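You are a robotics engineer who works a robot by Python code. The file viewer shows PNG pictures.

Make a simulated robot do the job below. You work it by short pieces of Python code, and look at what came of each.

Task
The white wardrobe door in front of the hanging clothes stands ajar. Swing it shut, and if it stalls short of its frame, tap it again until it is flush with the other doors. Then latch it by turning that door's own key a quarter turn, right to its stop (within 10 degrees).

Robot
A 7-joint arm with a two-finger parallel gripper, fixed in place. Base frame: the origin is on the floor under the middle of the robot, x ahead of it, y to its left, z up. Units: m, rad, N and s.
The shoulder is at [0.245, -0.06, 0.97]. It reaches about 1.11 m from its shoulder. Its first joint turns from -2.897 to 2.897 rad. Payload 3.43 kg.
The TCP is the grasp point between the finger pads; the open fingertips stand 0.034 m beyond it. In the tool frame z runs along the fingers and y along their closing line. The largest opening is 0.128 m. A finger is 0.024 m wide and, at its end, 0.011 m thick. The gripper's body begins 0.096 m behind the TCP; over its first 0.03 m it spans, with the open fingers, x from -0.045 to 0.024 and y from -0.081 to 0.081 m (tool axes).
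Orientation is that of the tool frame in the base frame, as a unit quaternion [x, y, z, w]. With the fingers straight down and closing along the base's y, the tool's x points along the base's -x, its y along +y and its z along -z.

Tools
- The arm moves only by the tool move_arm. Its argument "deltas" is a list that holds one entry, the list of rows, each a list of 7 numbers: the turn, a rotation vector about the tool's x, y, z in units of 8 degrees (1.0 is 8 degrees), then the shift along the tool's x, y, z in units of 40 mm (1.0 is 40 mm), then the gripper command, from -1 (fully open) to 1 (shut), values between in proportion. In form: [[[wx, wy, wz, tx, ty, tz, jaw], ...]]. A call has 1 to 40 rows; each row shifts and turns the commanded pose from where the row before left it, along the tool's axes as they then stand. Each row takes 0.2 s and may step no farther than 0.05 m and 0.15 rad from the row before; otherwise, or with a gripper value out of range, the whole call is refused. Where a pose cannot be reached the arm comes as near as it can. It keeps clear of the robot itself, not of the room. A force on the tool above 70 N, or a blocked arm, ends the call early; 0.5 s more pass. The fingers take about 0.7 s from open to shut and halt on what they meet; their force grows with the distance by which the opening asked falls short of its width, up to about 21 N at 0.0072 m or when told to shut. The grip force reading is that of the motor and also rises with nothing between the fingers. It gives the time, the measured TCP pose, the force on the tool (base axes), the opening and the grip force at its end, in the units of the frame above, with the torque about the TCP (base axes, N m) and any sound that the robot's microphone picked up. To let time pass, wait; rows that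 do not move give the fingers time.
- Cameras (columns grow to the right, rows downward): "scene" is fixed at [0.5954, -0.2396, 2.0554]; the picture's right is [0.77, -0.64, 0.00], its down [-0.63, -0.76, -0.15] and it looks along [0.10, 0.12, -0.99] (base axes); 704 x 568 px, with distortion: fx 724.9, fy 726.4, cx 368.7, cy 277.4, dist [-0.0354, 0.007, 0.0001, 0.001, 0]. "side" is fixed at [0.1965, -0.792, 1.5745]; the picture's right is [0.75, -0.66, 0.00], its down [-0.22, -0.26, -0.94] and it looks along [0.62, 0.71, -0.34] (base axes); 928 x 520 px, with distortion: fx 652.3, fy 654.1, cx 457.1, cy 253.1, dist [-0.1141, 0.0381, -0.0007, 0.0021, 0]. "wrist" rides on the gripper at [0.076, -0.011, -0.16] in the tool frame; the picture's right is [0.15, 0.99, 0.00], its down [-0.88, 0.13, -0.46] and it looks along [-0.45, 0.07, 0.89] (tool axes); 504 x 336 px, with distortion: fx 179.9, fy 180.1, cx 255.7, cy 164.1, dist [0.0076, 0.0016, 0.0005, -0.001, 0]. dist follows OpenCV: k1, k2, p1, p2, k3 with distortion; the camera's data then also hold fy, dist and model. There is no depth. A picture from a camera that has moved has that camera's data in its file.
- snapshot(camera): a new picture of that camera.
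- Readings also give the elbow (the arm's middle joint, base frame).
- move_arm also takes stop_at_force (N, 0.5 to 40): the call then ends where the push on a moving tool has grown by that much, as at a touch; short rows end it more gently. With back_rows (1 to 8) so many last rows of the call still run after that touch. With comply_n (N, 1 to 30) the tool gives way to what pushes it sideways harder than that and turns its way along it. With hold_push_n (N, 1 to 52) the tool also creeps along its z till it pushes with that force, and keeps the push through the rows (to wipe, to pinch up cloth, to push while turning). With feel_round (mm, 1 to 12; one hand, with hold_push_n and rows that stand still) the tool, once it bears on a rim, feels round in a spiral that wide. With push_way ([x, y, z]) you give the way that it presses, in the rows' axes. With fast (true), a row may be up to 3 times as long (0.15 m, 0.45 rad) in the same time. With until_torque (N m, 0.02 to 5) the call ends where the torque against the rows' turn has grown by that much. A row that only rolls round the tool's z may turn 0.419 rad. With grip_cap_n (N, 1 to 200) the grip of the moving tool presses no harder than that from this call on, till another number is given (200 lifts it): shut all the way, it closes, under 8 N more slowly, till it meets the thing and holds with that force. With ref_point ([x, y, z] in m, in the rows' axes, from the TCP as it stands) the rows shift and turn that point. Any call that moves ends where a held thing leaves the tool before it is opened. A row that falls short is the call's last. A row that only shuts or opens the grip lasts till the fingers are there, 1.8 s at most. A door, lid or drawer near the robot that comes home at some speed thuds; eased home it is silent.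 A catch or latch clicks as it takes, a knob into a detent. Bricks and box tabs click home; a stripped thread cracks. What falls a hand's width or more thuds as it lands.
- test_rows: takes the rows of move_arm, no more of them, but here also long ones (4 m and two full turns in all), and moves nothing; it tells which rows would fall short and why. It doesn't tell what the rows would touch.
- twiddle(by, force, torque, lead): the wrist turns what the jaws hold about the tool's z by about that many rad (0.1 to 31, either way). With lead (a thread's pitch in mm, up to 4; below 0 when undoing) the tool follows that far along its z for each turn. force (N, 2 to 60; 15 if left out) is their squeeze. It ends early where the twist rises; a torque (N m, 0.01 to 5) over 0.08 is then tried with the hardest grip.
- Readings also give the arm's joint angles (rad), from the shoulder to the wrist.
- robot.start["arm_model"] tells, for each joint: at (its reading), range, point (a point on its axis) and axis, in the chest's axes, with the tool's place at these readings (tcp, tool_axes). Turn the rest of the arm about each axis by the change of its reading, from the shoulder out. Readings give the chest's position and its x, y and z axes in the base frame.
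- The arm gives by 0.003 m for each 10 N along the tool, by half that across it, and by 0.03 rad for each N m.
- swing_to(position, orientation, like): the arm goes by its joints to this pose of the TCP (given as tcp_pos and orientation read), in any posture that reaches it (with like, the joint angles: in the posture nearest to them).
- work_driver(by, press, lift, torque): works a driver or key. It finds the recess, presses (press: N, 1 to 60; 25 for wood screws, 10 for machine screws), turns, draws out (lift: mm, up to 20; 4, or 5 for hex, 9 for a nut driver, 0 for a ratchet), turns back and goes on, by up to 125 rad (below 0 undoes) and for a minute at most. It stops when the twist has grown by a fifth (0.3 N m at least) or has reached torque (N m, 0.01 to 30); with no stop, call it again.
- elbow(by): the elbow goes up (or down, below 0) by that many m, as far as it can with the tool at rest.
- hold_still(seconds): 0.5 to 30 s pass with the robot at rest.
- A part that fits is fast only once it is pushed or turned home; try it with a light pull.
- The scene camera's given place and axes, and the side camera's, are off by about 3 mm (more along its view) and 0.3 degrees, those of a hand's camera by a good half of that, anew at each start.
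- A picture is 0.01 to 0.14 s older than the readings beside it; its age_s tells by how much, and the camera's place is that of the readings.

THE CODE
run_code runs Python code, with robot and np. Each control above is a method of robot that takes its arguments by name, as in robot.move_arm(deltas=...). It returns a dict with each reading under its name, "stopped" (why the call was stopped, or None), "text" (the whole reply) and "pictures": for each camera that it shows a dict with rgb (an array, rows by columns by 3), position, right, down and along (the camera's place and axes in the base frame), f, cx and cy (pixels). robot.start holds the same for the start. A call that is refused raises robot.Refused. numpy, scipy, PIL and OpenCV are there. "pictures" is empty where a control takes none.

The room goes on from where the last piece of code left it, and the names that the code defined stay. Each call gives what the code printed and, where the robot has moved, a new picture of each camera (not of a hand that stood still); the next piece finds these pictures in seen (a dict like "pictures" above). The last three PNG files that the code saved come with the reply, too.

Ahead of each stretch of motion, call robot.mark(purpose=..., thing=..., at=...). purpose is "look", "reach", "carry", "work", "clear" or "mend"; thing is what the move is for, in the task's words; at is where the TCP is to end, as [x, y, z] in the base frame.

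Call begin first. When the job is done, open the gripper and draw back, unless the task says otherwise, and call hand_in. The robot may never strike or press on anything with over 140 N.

Request:
begin()

```text
The code runs in /workdir/runs/start0.
clock: 0.0
tcp_pos: [0.4436, -0.415, 1.3307]
orientation: [0.0, 1.0, 0.0, 0.0]
wrist_force: [0.6, -0.9, 0.7]
wrist_torque: [-0.02, -0.02, -0.03]
width: 0.1281
gripper_force: 0.0
joint angles: [0.86, -0.04, -0.229, 1.302, 0.009, 1.871, -1.1]
elbow: [0.2517, -0.0836, 1.4261]
chest position: [0.2579, 0.0005, 0.9653]
chest axes: [[0.9999, 0.0001, -0.0137], [-0.0001, 1.0, 0.0], [0.0137, 0.0, 0.9999]]
at 0 s; pictures: scene, wrist, side
```

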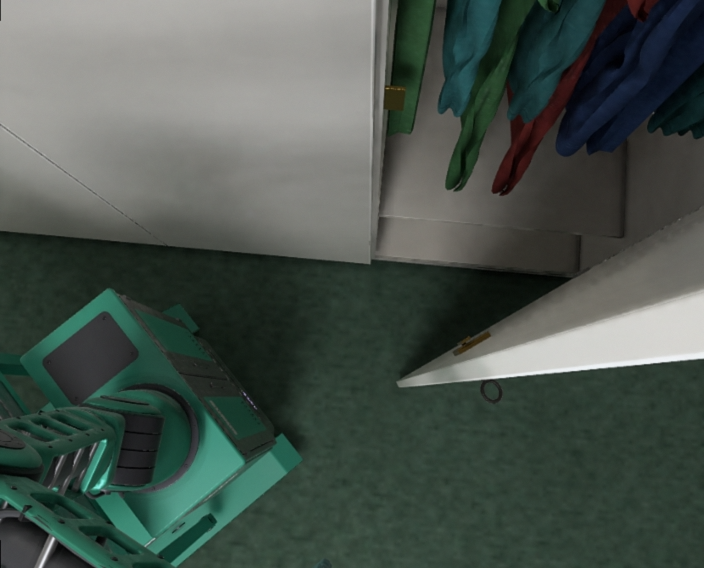

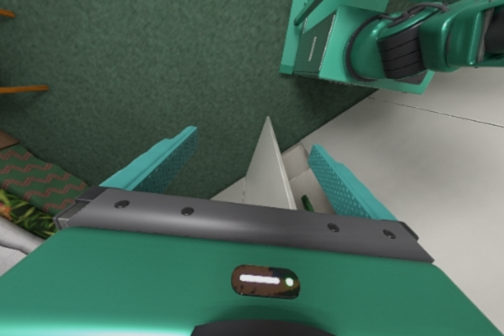

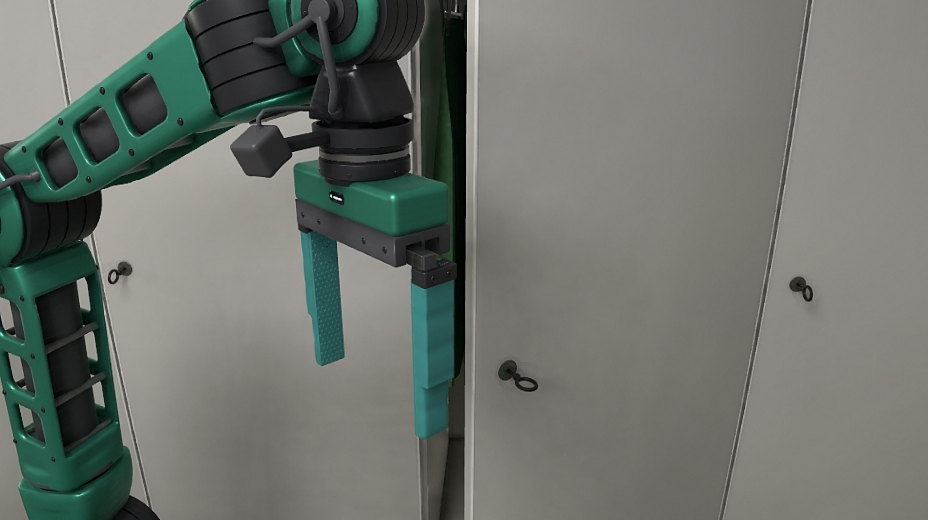

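```python
import cv2, numpy as np
from PIL import Image
S=robot.start
print(S.keys())
print(S['arm_model'])
for k,p in S['pictures'].items():
    print(k,{a:(b if a!='rgb' else b.shape) for a,b in p.items()})
def crop(p,x0,y0,x1,y1,s,name):
    im=Image.fromarray(p['rgb'][y0:y1,x0:x1]).resize(((x1-x0)*s,(y1-y0)*s),Image.BICUBIC); im.save(name)
P=S['pictures']
crop(P['scene'],350,200,704,450,4,'a.png')
crop(P['side'],440,310,600,430,8,'b.png')
crop(P['side'],0,0,928,520,2,'c.png')
```

```text
dict_keys(['stopped', 'text', 'clock', 'tcp_pos', 'orientation', 'wrist_force', 'wrist_torque', 'width', 'gripper_force', 'joint angles', 'elbow', 'chest position', 'chest axes', 'pictures', 'arm_model'])
{'at': [0.86115, -0.03944, -0.22916, 1.30236, 0.0096, 1.87064, -1.09956], 'range': [[-2.86234, 2.86234], [-1.46608, 2.05949], [-2.56563, 2.56563], [0.03491, 2.56563], [-1.46608, 1.46608], [-2.00713, 2.00713], [-3.00197, 3.00197]], 'point': [[-0.0112, -0.06, -0.1465], [-0.0133, -0.06, 0.0035], [-0.0186, -0.0559, 0.14], [-0.0121, -0.083, 0.4606], [0.1193, -0.3412, 0.5979], [0.1561, -0.4146, 0.6244], [0.158, -0.4147, 0.5544]], 'axis': [[0.0137, 0.0, -0.9999], [0.7585, 0.6516, 0.0103], [-0.0393, 0.0299, 0.9988], [0.8864, 0.4624, 0.021], [0.1602, -0.2639, -0.9511], [0.8905, 0.4543, 0.024], [0.0273, -0.0008, -0.9996]], 'slides': [False, False, False, False, False, False, False], 'tcp': [0.1629, -0.4148, 0.3735], 'tool_axes': [[-0.9996, -0.0003, -0.0273], [-0.0003, 1.0, -0.0009], [0.0273, -0.0008, -0.9996]]}
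scene {'position': array([ 0.5954, -0.2396,  2.0554]), 'right': array([ 0.7668, -0.6419,  0.    ]), 'down': array([-0.6343, -0.7577, -0.1536]), 'along': array([ 0.0986,  0.1178, -0.9881]), 'f': 724.9, 'cx': 368.7, 'cy': 277.4, 'fy': 726.4, 'dist': array([-0.0354,  0.007 ,  0.0001,  0.001 ,  0.    ]), 'model': 'radial', 'age_s': 0.015, 'rgb': (568, 704, 3)}
wrist {'position': array([ 0.3682, -0.426 ,  1.4915]), 'right': array([-1.466e-01,  9.892e-01, -3.000e-04]), 'down': array([0.8808, 0.1306, 0.4552]), 'along': array([ 0.4503,  0.0664, -0.8904]), 'f': 179.9, 'cx': 255.7, 'cy': 164.1, 'fy': 180.1, 'dist': array([ 0.0076,  0.0016,  0.0005, -0.001 ,  0.    ]), 'model': 'radial', 'age_s': 0.029, 'rgb': (336, 504, 3)}
side {'position': array([ 0.1965, -0.792 ,  1.5745]), 'right': array([ 0.7508, -0.6605,  0.    ]), 'down': array([-0.2249, -0.2556, -0.9402]), 'along': array([ 0.621 ,  0.706 , -0.3405]), 'f': 652.3, 'cx': 457.1, 'cy': 253.1, 'fy': 654.1, 'dist': array([-0.1141,  0.0381, -0.0007,  0.0021,  0.    ]), 'model': 'radial', 'age_s': 0.029, 'rgb': (520, 928, 3)}
at 0 s; pictures: a.png, b.png, c.png
```

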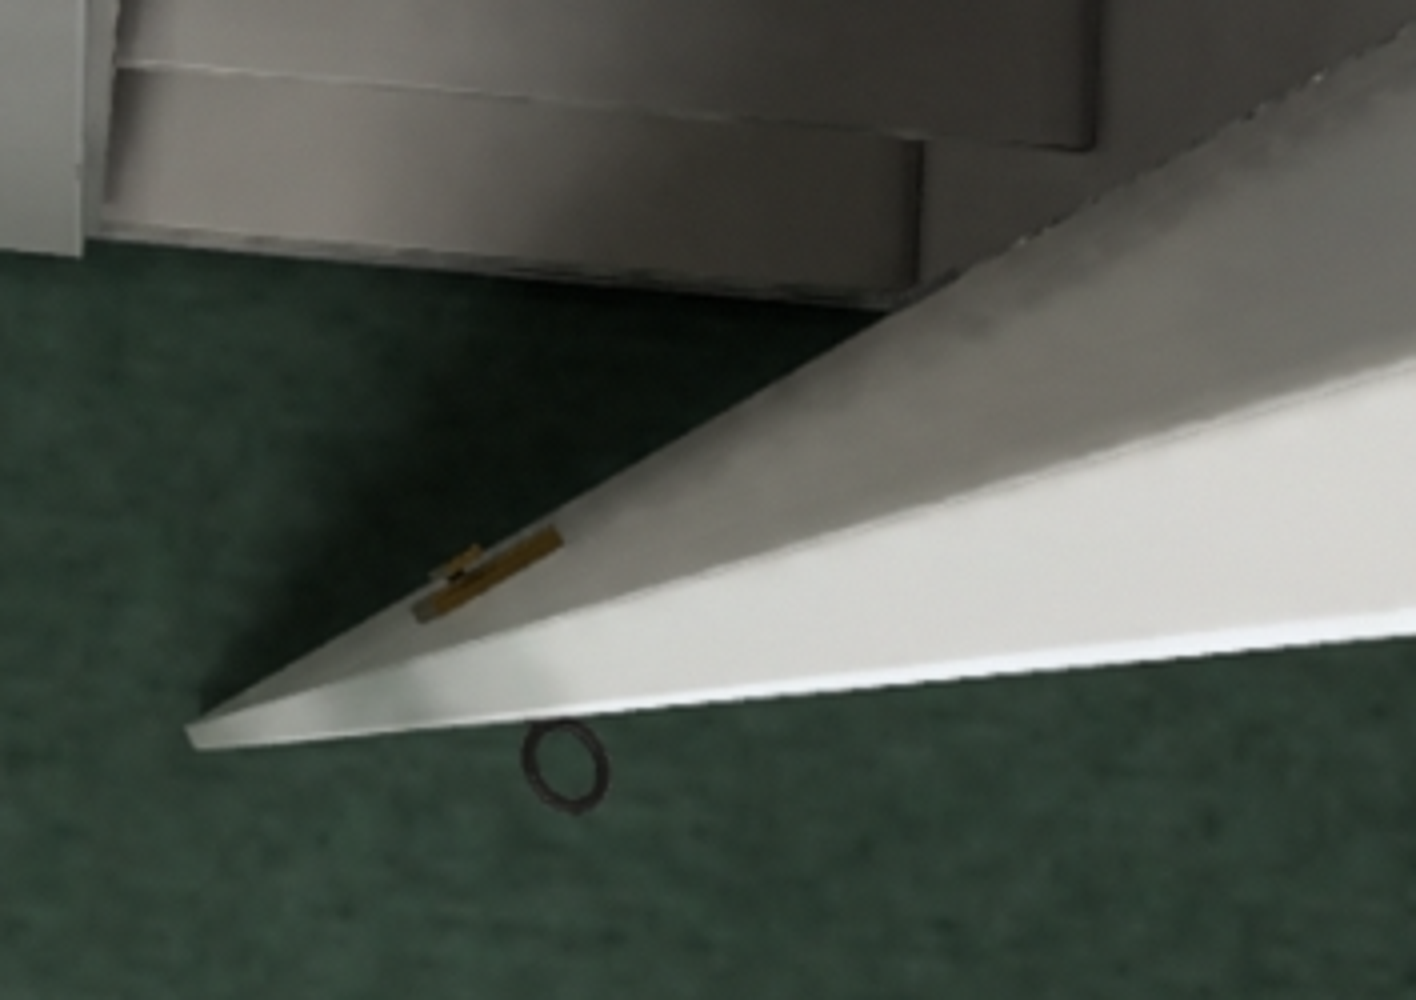

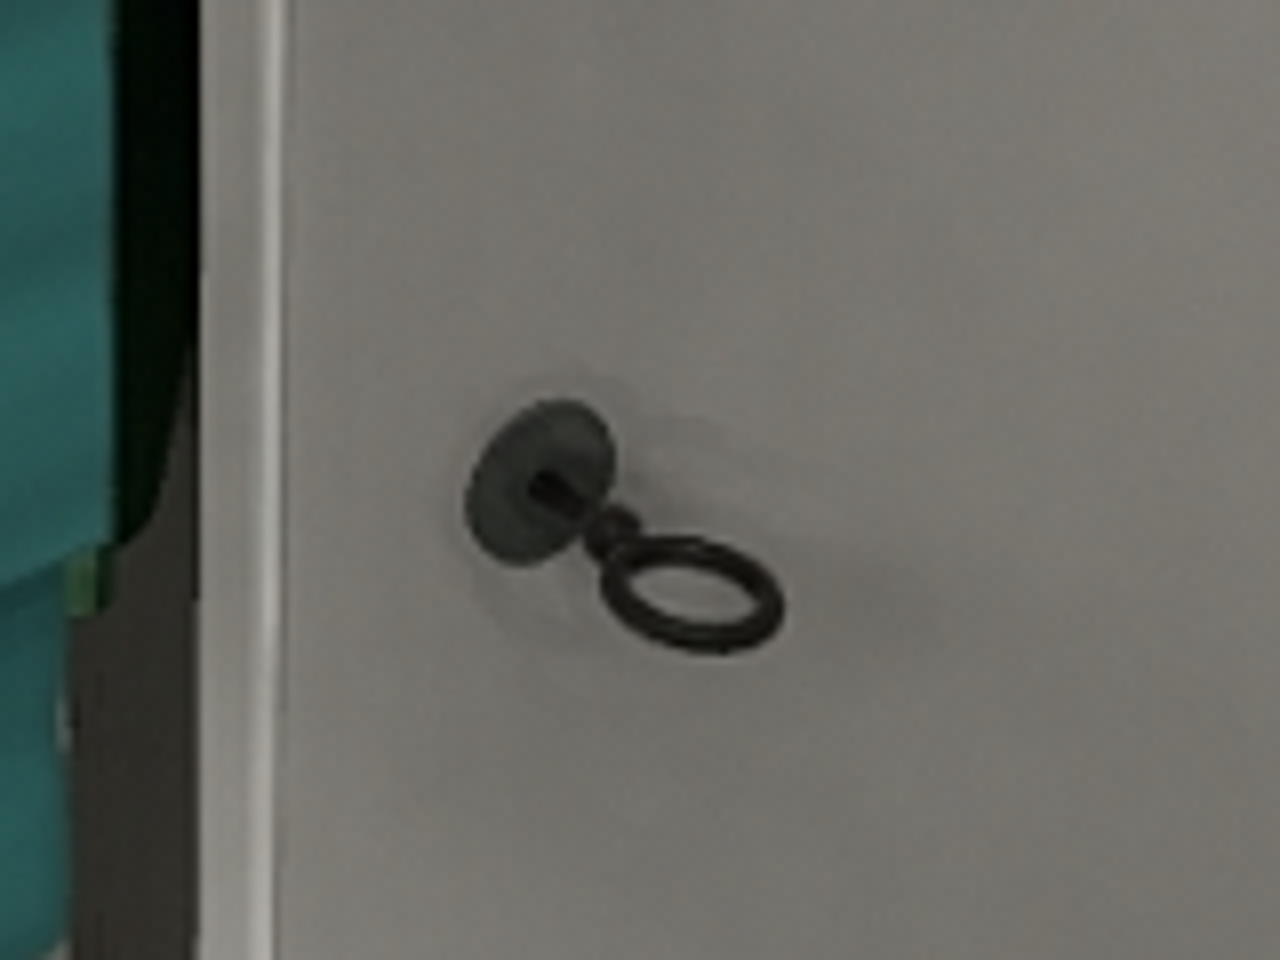

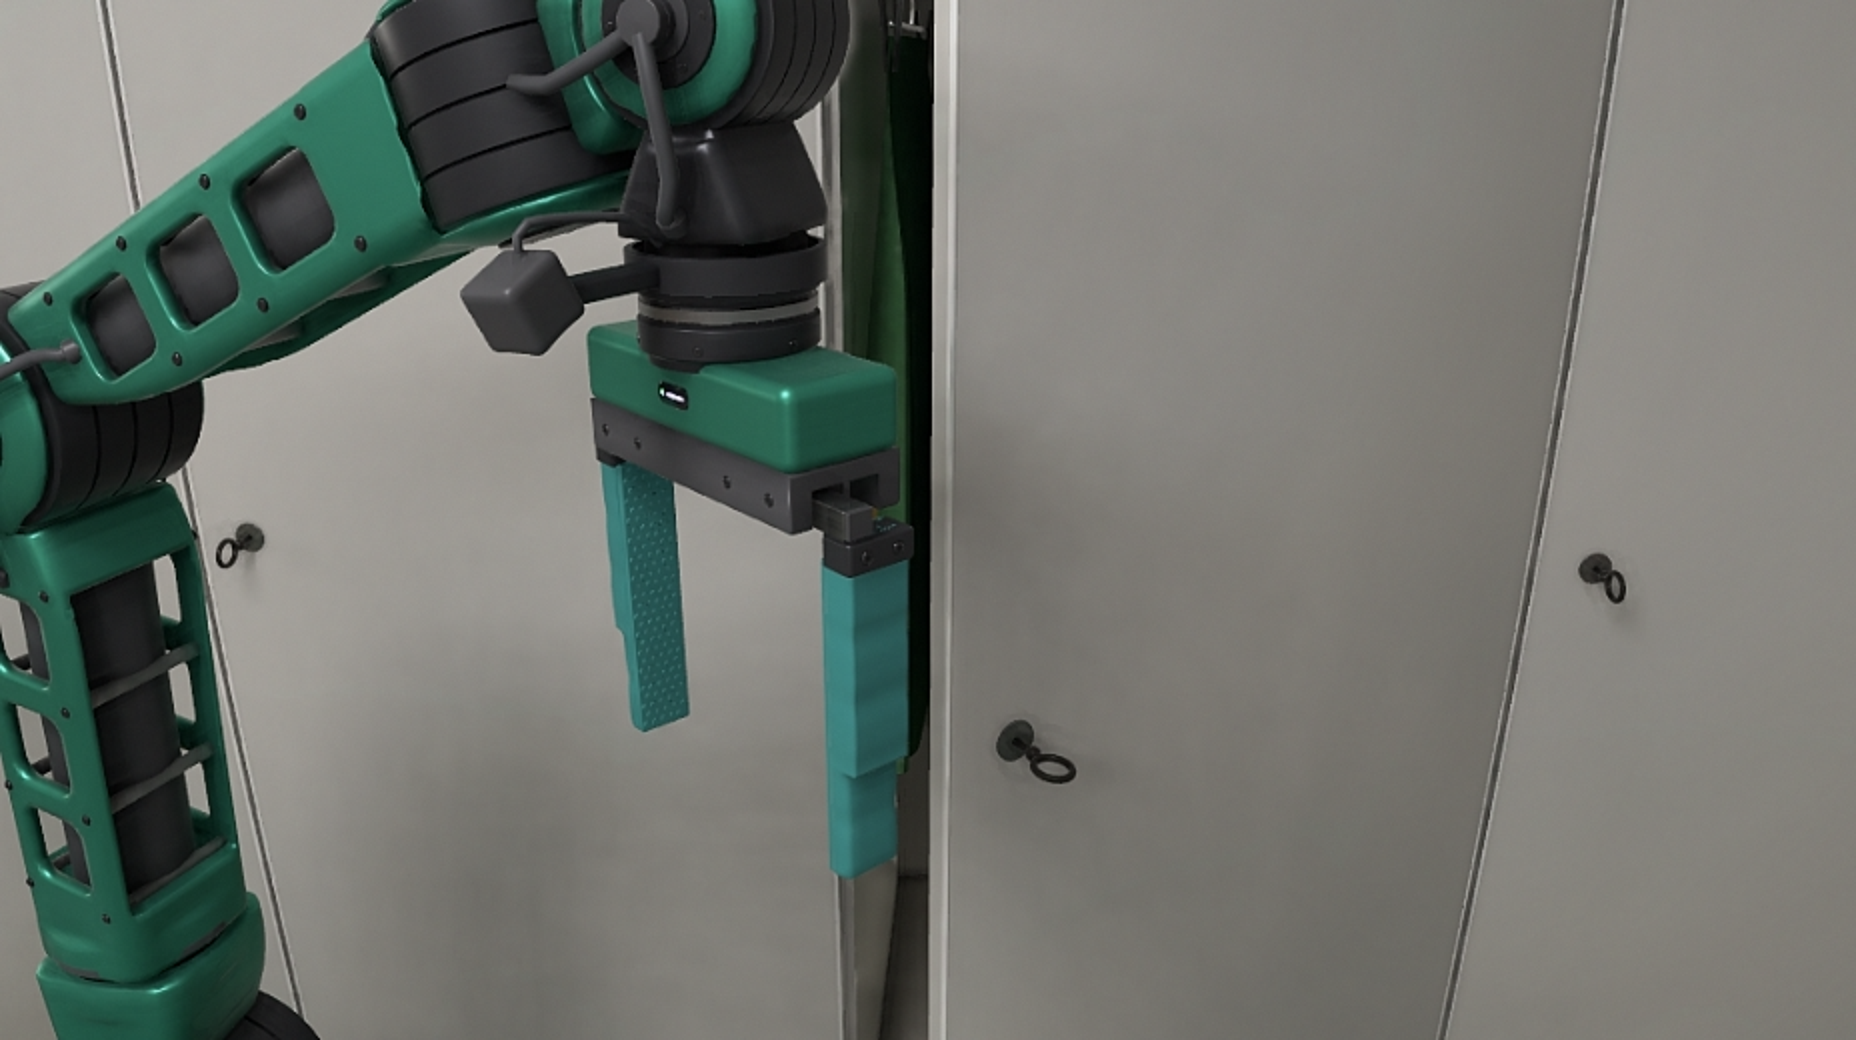

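```python
from scipy.spatial.transform import Rotation as Rot
np.set_printoptions(precision=4,suppress=True)
def KM(p): return np.array([[p['f'],0,p['cx']],[0,p.get('fy',p['f']),p['cy']],[0,0,1.]])
def RM(p): return np.array([p['right'],p['down'],p['along']])
def ray(p,u,v):
    n=cv2.undistortPointsIter(np.array([[[u,v]]],float),KM(p),np.array(p['dist'],float),None,None,(3,100,1e-10))[0,0]
    d=RM(p).T@np.array([n[0],n[1],1]); return np.array(p['position']),d/np.linalg.norm(d)
def proj(p,X):
    X=np.atleast_2d(np.array(X,float)); c=(X-p['position'])@RM(p).T
    return cv2.projectPoints(c,np.zeros(3),np.zeros(3),KM(p),np.array(p['dist'],float))[0][:,0]
def tri(rs):
    A=np.zeros((3,3));b=np.zeros(3)
    for o,d in rs:
        M=np.eye(3)-np.outer(d,d);A+=M;b+=M@o
    X=np.linalg.solve(A,b); return X,[np.linalg.norm(np.cross(X-o,d)) for o,d in rs]
def onz(p,u,v,z):
    o,d=ray(p,u,v); return o+d*(z-o[2])/d[2]
sc,sd,wr=P['scene'],P['side'],P['wrist']
def c2(u,v,x0,y0,s): return (x0+(u+.5)/s-.5,y0+(v+.5)/s-.5)
ring=tri([ray(sc,*c2(565,766,350,200,4)),ray(sd,*c2(692,594,440,310,8))]);print('ring',ring)
for z in (0,0.02,0.05,0.08):
  print(z)
  for n,uv in dict(dcorner_out=c2(197,748,350,200,4),dcorner_in=c2(186,727,350,200,4),inner_far=c2(890,313,350,200,4),Lcorner=c2(82,256,350,200,4),Lfar=(0,231),Lmid=(168,245),c1=c2(90,238,350,200,4),c2=c2(888,312,350,200,4)).items():
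    print('  ',n,onz(sc,*uv,z))
crop(sc,0,0,704,568,2,'a.png')
crop(wr,0,0,504,336,3,'b.png')
crop(sc,340,40,460,160,8,'c.png')
```

```text
ring (array([ 0.7087, -0.3359,  1.1611]), [np.float64(0.00040714412699919986), np.float64(0.0004071441269991124)])
0
   dcorner_out [ 0.6667 -0.2862  0.    ]
   dcorner_in [ 0.6702 -0.2701  0.    ]
   inner_far [ 1.2481 -0.371   0.    ]
   Lcorner [0.8293 0.0335 0.    ]
   Lfar [0.0604 0.804  0.    ]
   Lmid [0.4151 0.4518 0.    ]
   c1 [0.8422 0.0399 0.    ]
   c2 [ 1.2474 -0.3695  0.    ]
0.02
   dcorner_out [ 0.666  -0.2858  0.02  ]
   dcorner_in [ 0.6695 -0.2699  0.02  ]
   inner_far [ 1.2417 -0.3697  0.02  ]
   Lcorner [0.8271 0.0309 0.02  ]
   Lfar [0.0656 0.7939 0.02  ]
   Lmid [0.4168 0.4451 0.02  ]
   c1 [0.8398 0.0372 0.02  ]
   c2 [ 1.2411 -0.3683  0.02  ]
0.05
   dcorner_out [ 0.665  -0.2851  0.05  ]
   dcorner_in [ 0.6684 -0.2694  0.05  ]
   inner_far [ 1.2322 -0.3678  0.05  ]
   Lcorner [0.8237 0.0269 0.05  ]
   Lfar [0.0734 0.7787 0.05  ]
   Lmid [0.4195 0.435  0.05  ]
   c1 [0.8362 0.0331 0.05  ]
   c2 [ 1.2316 -0.3664  0.05  ]
0.08
   dcorner_out [ 0.6639 -0.2844  0.08  ]
   dcorner_in [ 0.6673 -0.269   0.08  ]
   inner_far [ 1.2227 -0.3659  0.08  ]
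   Lcorner [0.8202 0.0229 0.08  ]
   Lfar [0.0812 0.7634 0.08  ]
   Lmid [0.4221 0.4249 0.08  ]
   c1 [0.8326 0.029  0.08  ]
   c2 [ 1.2221 -0.3645  0.08  ]
at 0 s; pictures: a.png, b.png, c.png
```

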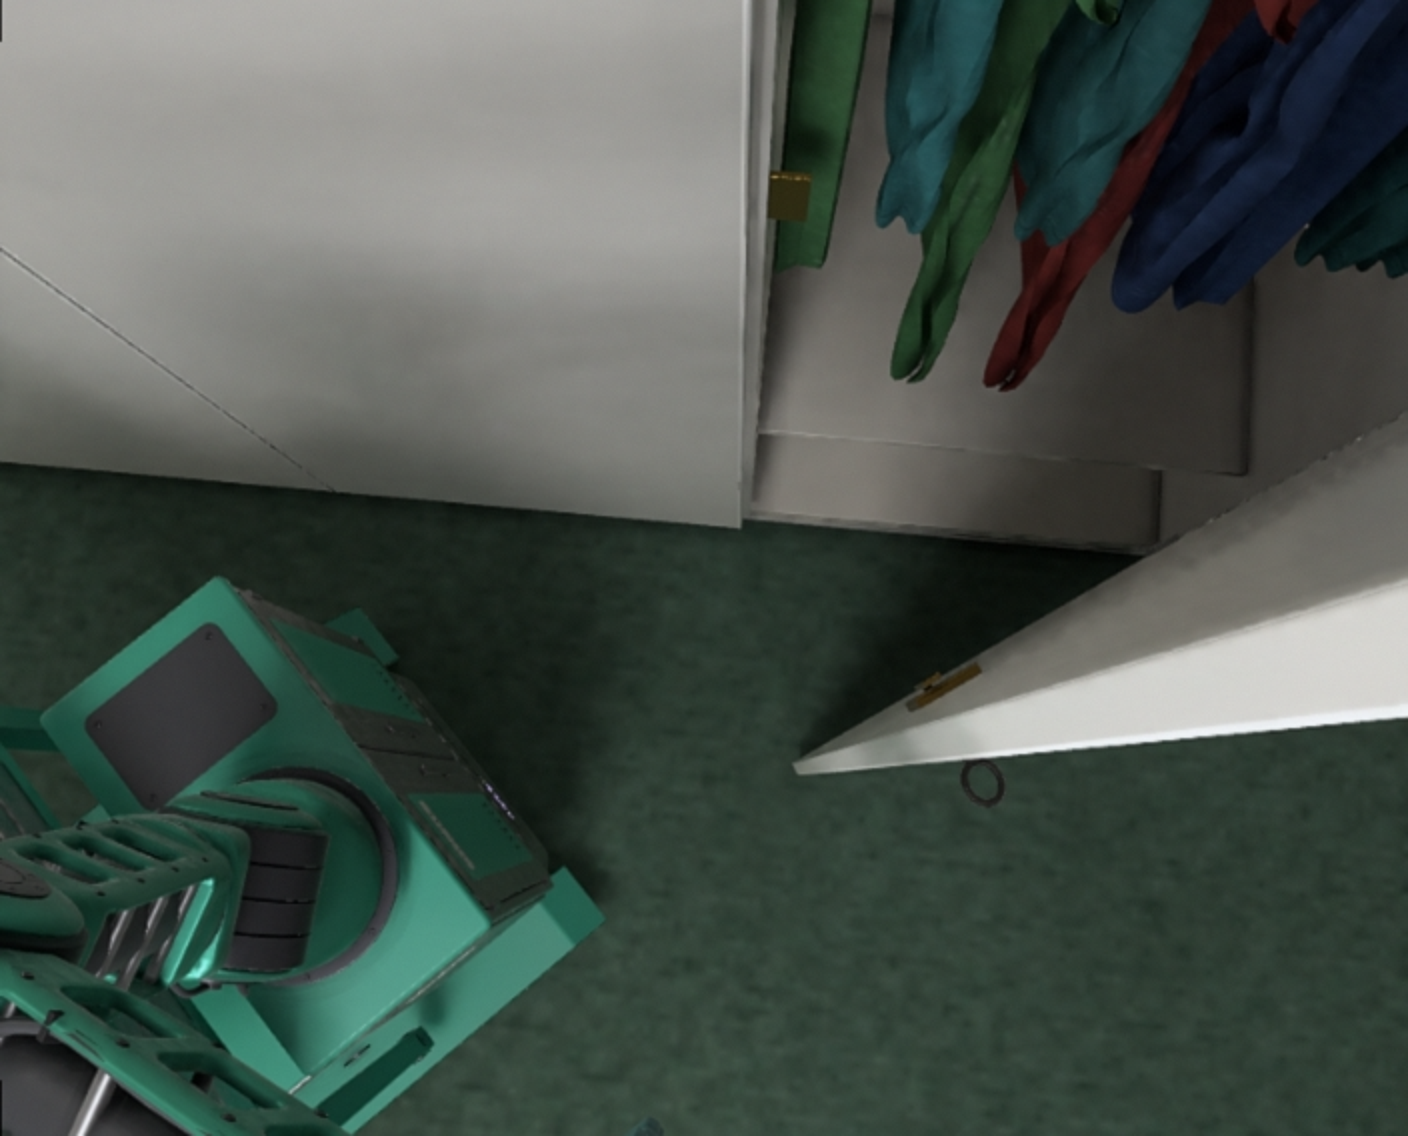

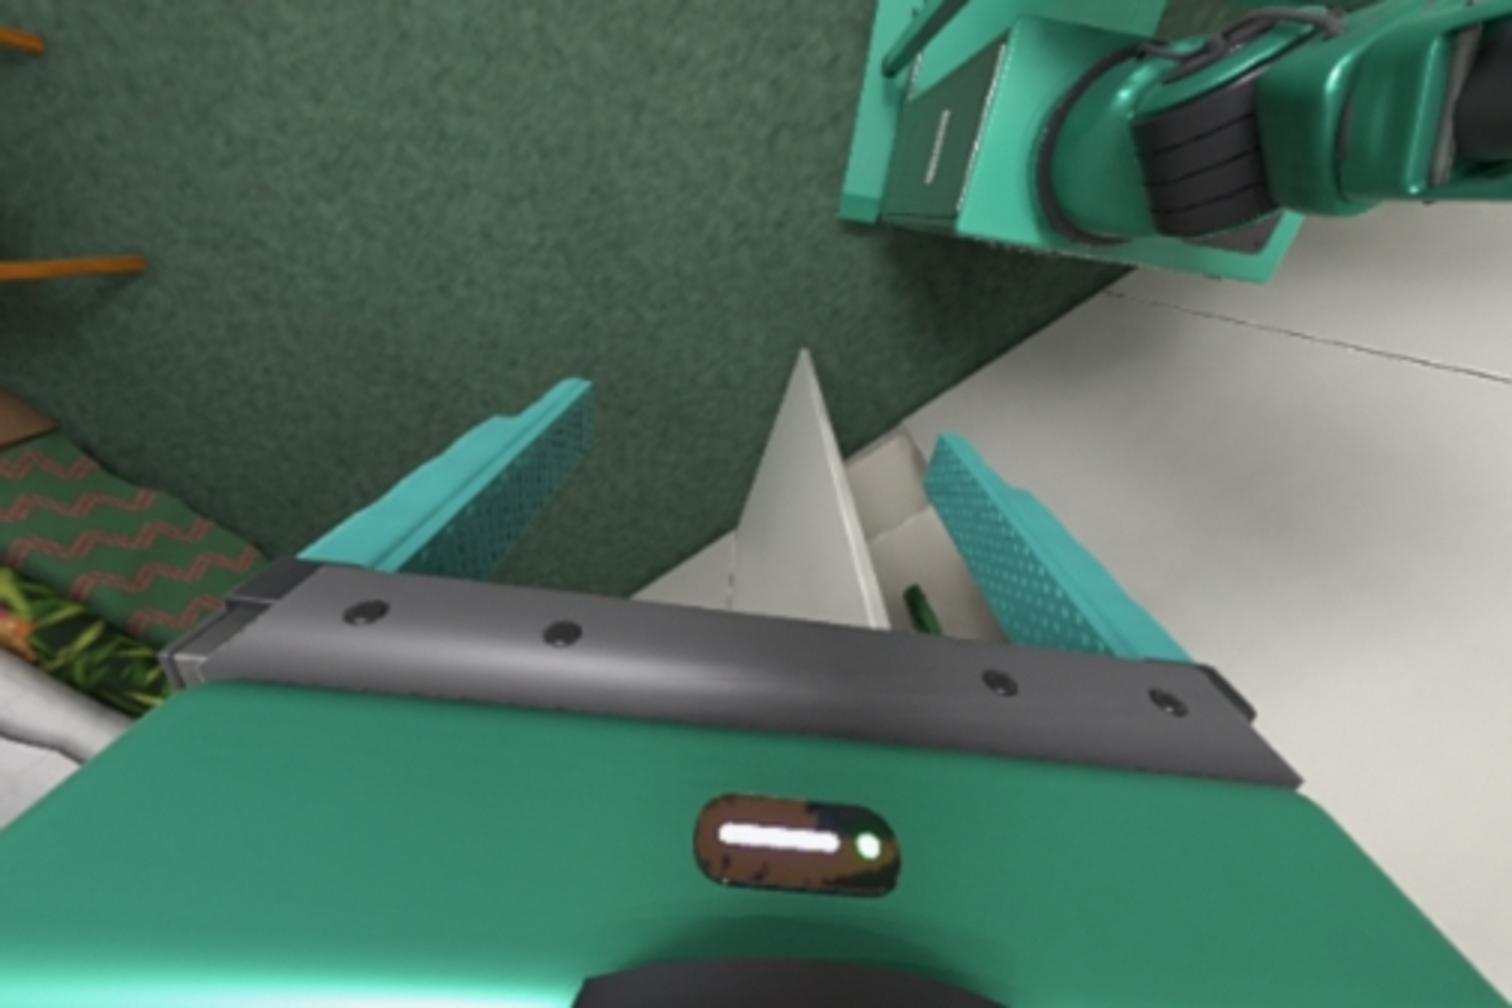

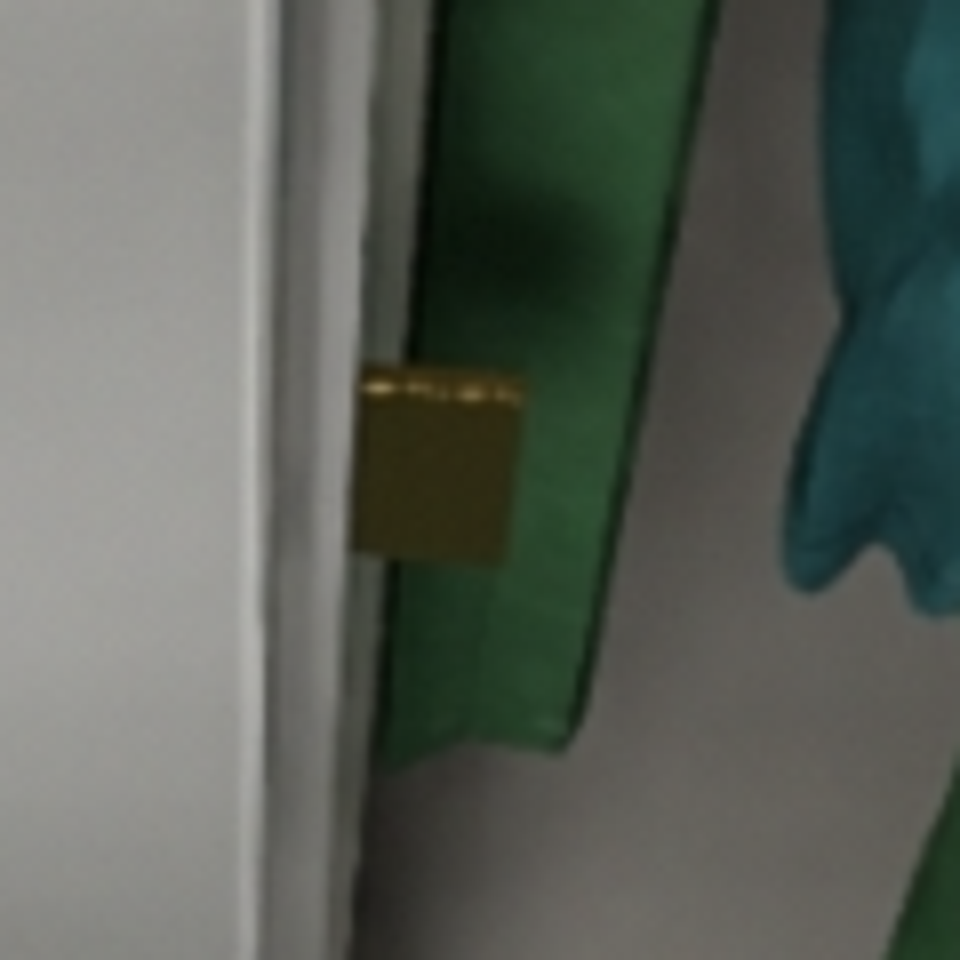

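```python
crop(sc,440,320,510,410,12,'a.png')
g=sd['rgb'].astype(float).mean(2)
for v in (20,150,300,400,500):
    print(v,'door edge',g[v,460:484].round().astype(int))
for v in (10,80,470,510):
    print(v,'left door edge',g[v,405:435].round().astype(int))
gs=sc['rgb'].astype(float).mean(2)
for v in (10,60,150,250):
    print(v,'scene left edge',gs[v,364:392].round().astype(int))
for u in (420,520,600,690):
    print(u,'scene door edge',gs[355:392,u].round().astype(int))
crop(sd,760,255,840,325,12,'b.png')
crop(sd,85,240,165,310,12,'c.png')
```

```text
20 door edge [  4   4   5   3   6  21  11 214 186 183 183 182 183 187 185 219 216 219
 177 138 150 150 149 150]
150 door edge [  4   5   4   4   0   5 163 165 157 155 155 155 154 162 184 181 169 141
 123 138 136 137 134 137]
300 door edge [  4   4   4   1   0  96 125 119 117 117 116 114 127 134 149 133 101 117
 115 114 116 114 114 114]
400 door edge [ 42  43  43  38  63 129 133 129 129 130 126 138 150 156 126 115 121 119
 118 119 118 116 116 116]
500 door edge [ 61  61  61  54 111 154 151 152 150 148 162 181 176 127 129 130 130 130
 130 129 130 129 129 129]
10 left door edge [35 38 16 33 36 36 35 35 35 37 39 35 17 39 38 39 38 40 38 43 92 82 71 59
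 51 44 42 37 37 37]
80 left door edge [110 164 150 167 184 164  90  79  66  67  73 116 140 129 134  30  41  42
  43  43  43  40  39  38  36  34  32  31  28  28]
470 left door edge [122 121 121 122 123 122 121 121 123 123 122 119 119 135 139  80  73  80
  78  87  90  90  73  74  74  75  76  76  77  77]
510 left door edge [121 121 121 120 121 120 121 120 121 119 119 121 119 118 127 143  89  67
  84  82  90  93  96  79  67  67  67  67  64  62]
10 scene left edge [159 160 160 158 158 158 160 176 187 172 155 131 101  91  90  92  94  99
 110 121 128 131 134 131  94  68  62  63]
60 scene left edge [148 148 148 146 147 147 157 168 156 134 104  74  86  97  99 100 112 124
 131 135 136 118  73  66  70  77  81  80]
150 scene left edge [137 136 137 138 137 143 158 147 115  92  97 102 106 109 111 113 103  82
  77  74  40  29  33  36  39  42  44  48]
250 scene left edge [113 113 112 111 114 119  95  86  90  90  88  83  78  80  84  89  97 100
 103 107 109 112 115 118 120 120 123 122]
420 scene door edge [ 20  19  18  18  18  20  19  19  19  19  18  23  46  74  76  76  76  78
  80 108 145 152 153 153 155 154 154 154 157 168 138  65  49  53  54  56
  55]
520 scene door edge [206 207 206 206 206 205 205 205 207 205 206 206 205 206 206 206 206 212
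 229 239 226  99  45  51  51  49  51  50  49  49  49  51  51  49  49  50
  52]
600 scene door edge [209 209 210 209 211 210 212 214 221 236 239 241 230 124  53  51  54  54
  55  54  54  54  53  53  50  52  54  56  56  56  55  53  51  51  51  50
  51]
690 scene door edge [239 238 240 237 172  73  51  53  53  53  51  49  48  49  48  50  49  48
  48  48  48  47  49  47  48  48  50  52  54  56  55  54  54  53  51  49
  50]
at 0 s; pictures: a.png, b.png, c.png
```

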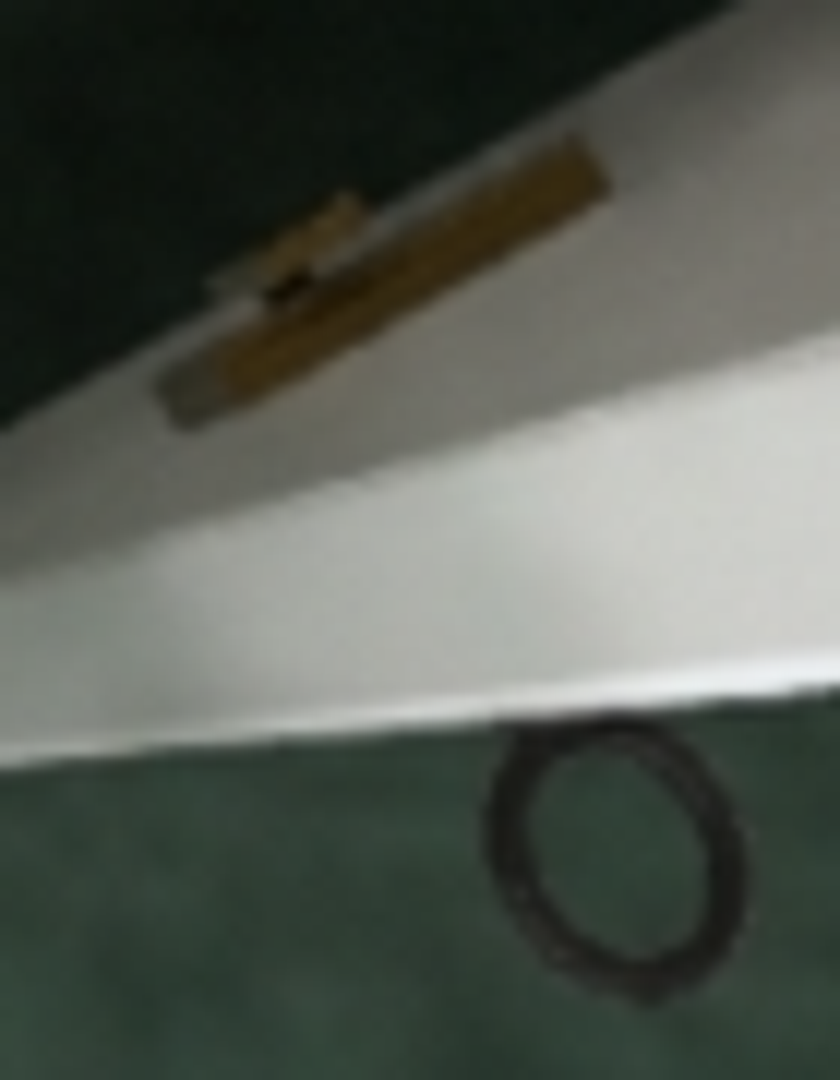

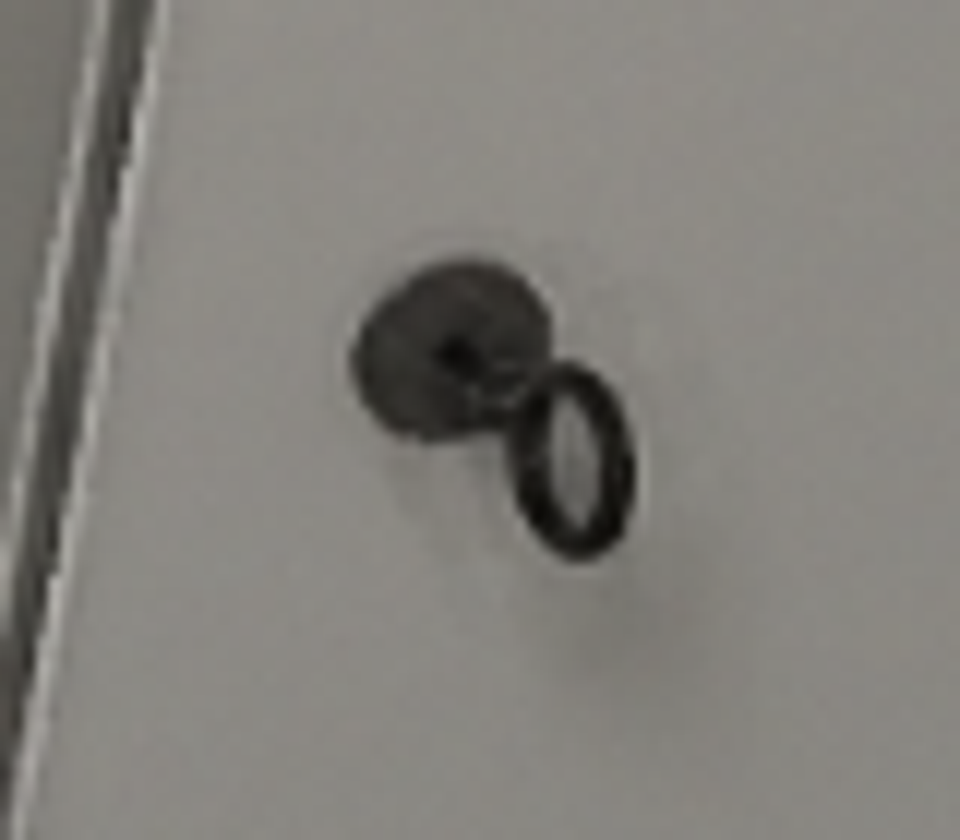

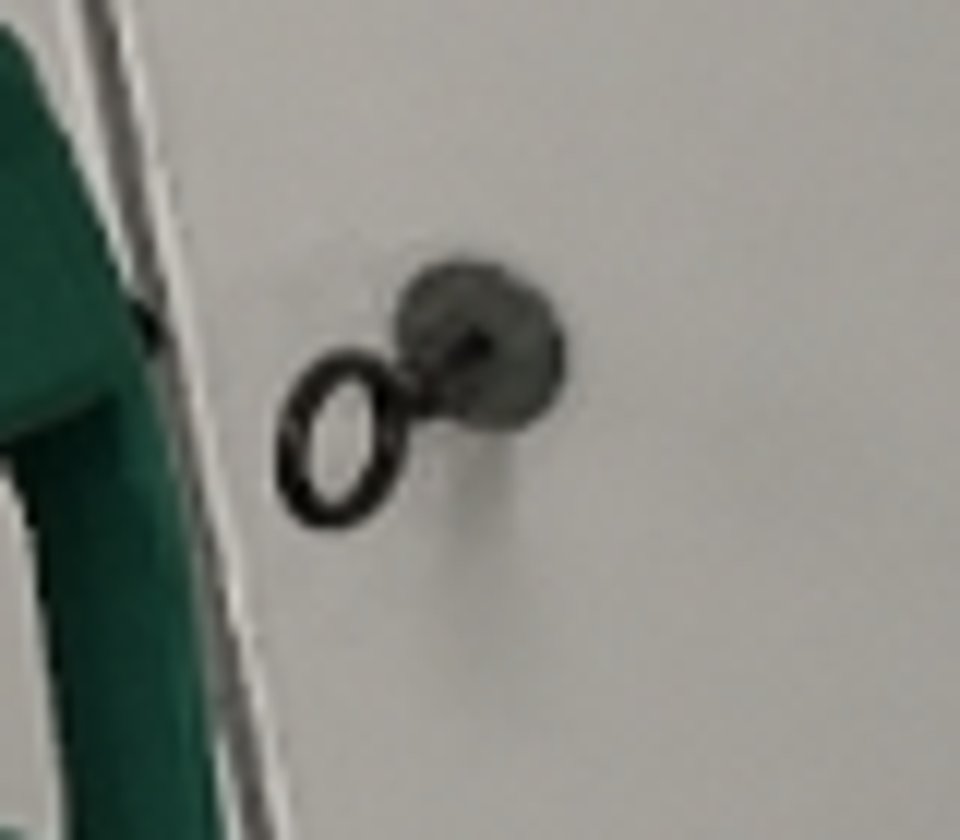

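```python
def vline(obs):
    A=np.zeros((2,2));b=np.zeros(2);rs=[]
    for p,u,v in obs:
        o,d=ray(p,u,v); w=np.linalg.norm(d[:2]); d=d[:2]/w; M=(np.eye(2)-np.outer(d,d))*w*w;A+=M;b+=M@o[:2];rs.append((o[:2],d))
    X=np.linalg.solve(A,b);return X,np.array([d[0]*(X-o)[1]-d[1]*(X-o)[0] for o,d in rs])
E=vline([(sd,477,20),(sd,475.5,150),(sd,474,300),(sd,472.8,400),(sd,471.5,500),(sc,520,375.8),(sc,600,367.9),(sc,690,359.2)]);print('free edge',E)
L=vline([(sc,372,10),(sc,371,60),(sc,370,150),(sc,369,250),(sd,419,470),(sd,420,510),(sd,409,80)]);print('left door right edge',L)
def seam(g,v,u0,u1):
    r=g[v,u0:u1]; i=r.argmin(); w=np.clip(np.median(r)-r[max(i-2,0):i+3],0,None); return u0+max(i-2,0)+(w*np.arange(len(w))).sum()/w.sum()
o1=[(sd,seam(g,v,a,a+14),v) for v,a in ((10,46),(60,54),(90,59),(490,138))]; print([o[1:] for o in o1])
o2=[(sc,seam(gs,v,a,a+16),v) for v,a in ((135,6),(160,41),(200,97),(235,146))]; print([o[1:] for o in o2])
print('seam',vline(o1+o2))
zk=1.161
esc=onz(sd,*c2(541,483,440,310,8),zk);print('esc',esc)
eR=onz(sd,*c2(452,350,760,255,12),zk);eL=onz(sd,*c2(481,346,85,240,12),zk);print(eR,eL,eR[:2].sum(),eL[:2].sum())
rR=onz(sd,*c2(573,462,760,255,12),zk);rL=onz(sd,*c2(342,440,85,240,12),zk);print(rR,rL,np.linalg.norm(rR-eR),np.linalg.norm(rL-eL),np.linalg.norm(ring[0]-esc),ring[0]-esc)
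o3=[(sd,seam(g,v,a,a+14),v) for v,a in ((10,800),(100,787),(260,763),(400,737),(500,718))]; print([o[1:] for o in o3])
for p,u,v in o3:
    o,d=ray(p,u,v); print(o+d*(0.85-o[0]-o[1])/(d[0]+d[1]))
print('ring outline',[onz(sc,*c2(u,v,440,320,12),zk) for u,v in ((650,1003),(565,712),(487,850),(748,870))])
```

```text
free edge (array([ 0.6657, -0.288 ]), array([ 0.0004,  0.0001,  0.    , -0.0002, -0.0006,  0.    , -0.    ,
        0.    ]))
left door right edge (array([ 0.7878, -0.013 ]), array([ 0.0004, -0.0001, -0.0005, -0.0015,  0.0002, -0.0003,  0.    ]))
[(np.float64(52.78092399403875), 10), (np.float64(60.931636363636365), 60), (np.float64(65.8411214953271), 90), (np.float64(145.73812580231066), 490)]
[(np.float64(14.795744680851064), 135), (np.float64(49.0), 160), (np.float64(104.036866359447), 200), (np.float64(153.6595744680851), 235)]
seam (array([0.4124, 0.4539]), array([ 0.0004,  0.0004,  0.0003, -0.0017,  0.0001, -0.0002, -0.0006,
        0.0012]))
esc [ 0.715  -0.2972  1.161 ]
[ 1.281  -0.4278  1.161 ] [0.447  0.4002 1.161 ] 0.8531885297864505 0.8472587801060762
[ 1.2529 -0.4559  1.161 ] [0.4199 0.3737 1.161 ] 0.039745716364296635 0.037895812017134725 0.03919555687079763 [-0.0063 -0.0387  0.0001]
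[(np.float64(808.2222222222222), 10), (np.float64(795.1772486772487), 100), (np.float64(770.1116138763198), 260), (np.float64(744.3067729083665), 400), (np.float64(724.2430555555555), 500)]
[ 1.2402 -0.3902  1.5966]
[ 1.2402 -0.3902  1.4646]
[ 1.2409 -0.3909  1.2033]
[ 1.2405 -0.3905  0.9336]
[ 1.2404 -0.3904  0.7061]
ring outline [array([ 0.7021, -0.3493,  1.161 ]), array([ 0.7148, -0.3217,  1.161 ]), array([ 0.6995, -0.3271,  1.161 ]), array([ 0.7185, -0.3457,  1.161 ])]
at 0 s; pictures: none, as the robot has not moved
```

```python
n0=np.array([0.166,0.986,0]);t0=np.array([-0.986,0.166,0]);Z=np.array([0,0,1.])
rc=ring[0]
im=cv2.resize(sc['rgb'][320:365,440:510],None,fx=20,fy=20,interpolation=cv2.INTER_CUBIC)
im=np.clip(im.astype(float)*1.8,0,255).astype(np.uint8)
def px(X): 
    u=proj(sc,X)[0]; return (int((u[0]-440+.5)*20),int((u[1]-320+.5)*20))
cv2.line(im,px(rc),px(rc+n0*0.09),(255,0,0),1)
hub=rc+n0*0.077
for dz,col in ((0.035,(0,255,0)),(-0.035,(0,128,255))):
    cv2.circle(im,px(hub+Z*dz),5,col,-1)
cv2.circle(im,px(hub),5,(255,0,0),-1)
Image.fromarray(im).save('a.png')
print('chair',onz(wr,48,88,0),onz(wr,14,15,0),'bed',onz(wr,18,142,0.3),onz(wr,88,185,0.3))
AM=S['arm_model'];CP=np.array(S['chest position']);CA=np.array(S['chest axes']).T
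def fk(q):
    R=np.eye(3);t=np.zeros(3);pts=[]
    for i in range(7):
        a=np.array(AM['axis'][i]);a/=np.linalg.norm(a);p=np.array(AM['point'][i])
        pts.append(CP+CA@(R@p+t))
        Ri=Rot.from_rotvec(a*(q[i]-AM['at'][i])).as_matrix()
        t=R@(p-Ri@p)+t;R=R@Ri
    return CP+CA@(R@np.array(AM['tcp'])+t),CA@R@np.array(AM['tool_axes']).T,np.array(pts)
print(fk(AM['at']))
from scipy.optimize import least_squares
lo,hi=np.array(AM['range']).T
def ik(p,R,q0,w=0.003):
    def f(q):
        a,b,_=fk(q);return np.r_[a-p,0.3*Rot.from_matrix(b@R.T).as_rotvec(),w*(q-q0)]
    r=least_squares(f,np.clip(q0,lo+.031,hi-.031),bounds=(lo+.03,hi-.03));return r.x,np.linalg.norm(r.fun[:6])
def Rhead(h,roll=0,pitch=0):
    h=np.radians(h);z=np.array([np.cos(h),np.sin(h),0]);y=Z;x=np.cross(y,z)
    R=np.c_[x,y,z]
    return R@Rot.from_rotvec([np.radians(pitch),0,0]).as_matrix()@Rot.from_rotvec([0,0,np.radians(roll)]).as_matrix()
for h in (45,55,65,80):
    R=Rhead(h);q,e=ik(esc-R[:,2]*0.034-n0*0.03,R,np.array(AM['at']));print(h,q,round(e,4),fk(q)[2][3])
R=Rhead(45);q,e=ik(np.array([.836,-.041,1.161]),R,q);print(q,e,fk(q)[2][3])
```

```text
chair [ 0.7133 -1.9598  0.    ] [ 0.2869 -2.0028  0.    ] bed [ 1.0405 -1.9758  0.3   ] [ 1.3441 -1.6076  0.3   ]
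(array([ 0.4259, -0.4143,  1.3365]), array([[-0.9999, -0.0004,  0.0136],
       [-0.0004,  1.    , -0.0008],
       [-0.0136, -0.0009, -0.9999]]), array([[ 0.2447, -0.0595,  0.819 ],
       [ 0.2447, -0.0595,  0.969 ],
       [ 0.2412, -0.0554,  1.1055],
       [ 0.2521, -0.0825,  1.426 ],
       [ 0.3854, -0.3407,  1.5615],
       [ 0.4226, -0.4141,  1.5875],
       [ 0.4235, -0.4142,  1.5175]]))
45 [ 1.7589  0.7436  0.8894  1.8    -1.3571  0.562   0.8217] 0.0001 [ 0.215  -0.3875  1.2868]
55 [ 1.8571  1.2177  1.5519  1.7251 -0.6425  0.9804  0.6541] 0.0001 [ 0.1636 -0.4817  1.1258]
65 [ 1.4362  1.0886  1.5284  1.0747  1.4361  1.9771 -1.2565] 0.0607 [ 0.34   -0.455   1.1787]
80 [ 1.4151  1.1376  1.5878  1.1422  1.4282  1.9771 -1.2498] 0.0002 [ 0.3497 -0.4615  1.1609]
[ 1.2104  1.6351  2.2714  2.1411  0.6531 -0.0201  0.2973] 0.00015838587465560658 [ 0.4354 -0.4755  0.9662]
at 0 s; pictures: a.png
```

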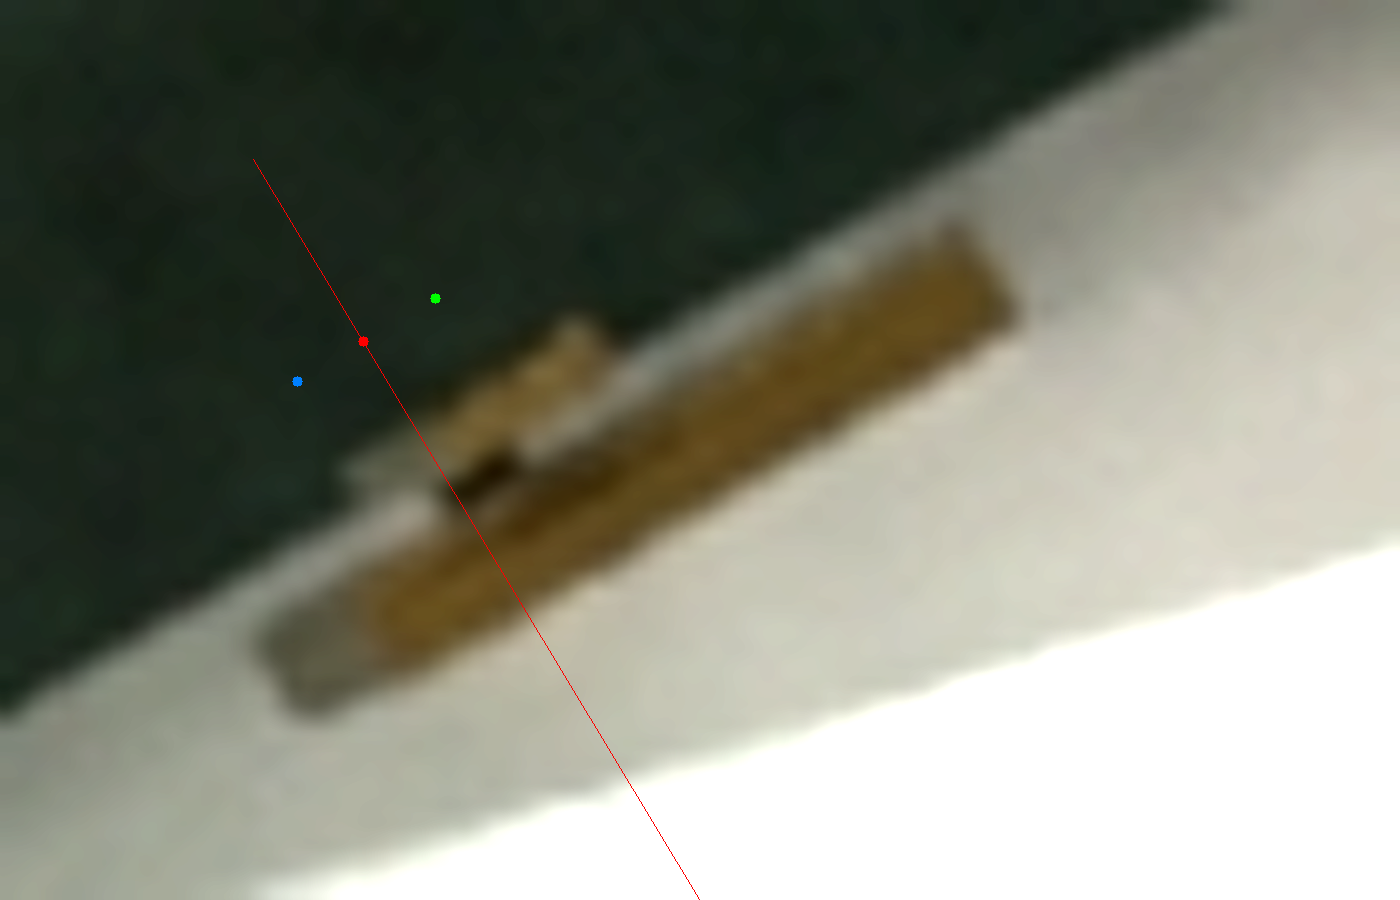

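```python
def pose(r): return np.array(r['tcp_pos'],float),Rot.from_quat(r['orientation']).as_matrix()
p0,R0=pose(S)
def tipcorners(p,R,w):
    return np.array([p+R@np.array([x,s*(w/2+t),0.034]) for s in(1,-1) for x in(-.012,.012) for t in(0,.011)])
def overlay(pic,pts,box,s,name,gain=1.0):
    x0,y0,x1,y1=box
    im=cv2.resize(pic['rgb'][y0:y1,x0:x1],None,fx=s,fy=s,interpolation=cv2.INTER_CUBIC)
    im=np.clip(im.astype(float)*gain,0,255).astype(np.uint8)
    for u in proj(pic,pts): cv2.circle(im,(int((u[0]-x0+.5)*s),int((u[1]-y0+.5)*s)),3,(255,0,0),-1)
    Image.fromarray(im).save(name)
tc=tipcorners(p0,R0,0.128)
overlay(sd,tc,(290,320,480,460),6,'a.png');overlay(sc,tc,(280,520,380,568),8,'b.png',1.5);overlay(wr,tc,(150,100,350,200),6,'c.png')
def mkrows(p,R,targets):
    rows=[]
    for pn,Rn,j in targets:
        rows.append(list(np.r_[Rot.from_matrix(R.T@Rn).as_rotvec()/np.radians(8),R.T@(pn-p)/0.04,j]));p,R=pn,Rn
    return [[float(x) for x in r] for r in rows]
def slerp(Ra,Rb,s): return Ra@Rot.from_rotvec(s*Rot.from_matrix(Ra.T@Rb).as_rotvec()).as_matrix()
H=np.array([1.241,-0.389,0])
def nrm(a): a=np.radians(a);return np.array([np.cos(a),np.sin(a),0])
def tng(a): a=np.radians(a);return np.array([-np.sin(a),np.cos(a),0])
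def doorpt(a,s=0.534,out=0): return H+tng(a)*s-nrm(a)*out+Z*zk
print(doorpt(80),esc,doorpt(45))
def smooth(s): return s*s*(3-2*s)
def plan(h0):
    Ra=Rhead(h0);pa=doorpt(80,out=0.035)-Ra[:,2]*0.034
    N=20;T=[]
    for i in range(1,N+1):
        s=smooth(i/N);T.append((p0+(pa-p0)*s,slerp(R0,Ra,s),-1+1.2*s))
    for i in range(1,19):
        s=i/18;a=83.7+(45-83.7)*s;R=Rhead(h0+(45-h0)*s);T.append((doorpt(a)-R[:,2]*0.034,R,0.2))
    return T
for h0 in (45,55,65,75):
    T=plan(h0);r=robot.test_rows(deltas=[mkrows(p0,R0,T)]);print(h0,r['text'])
```

```text
[ 0.7151 -0.2963  1.161 ] [ 0.715  -0.2972  1.161 ] [ 0.8634 -0.0114  1.161 ]
45 every row is in reach
55 every row is in reach
65 every row is in reach
75 every row is in reach
at 0 s; pictures: scene, wrist, side, a.png, b.png, c.png
```

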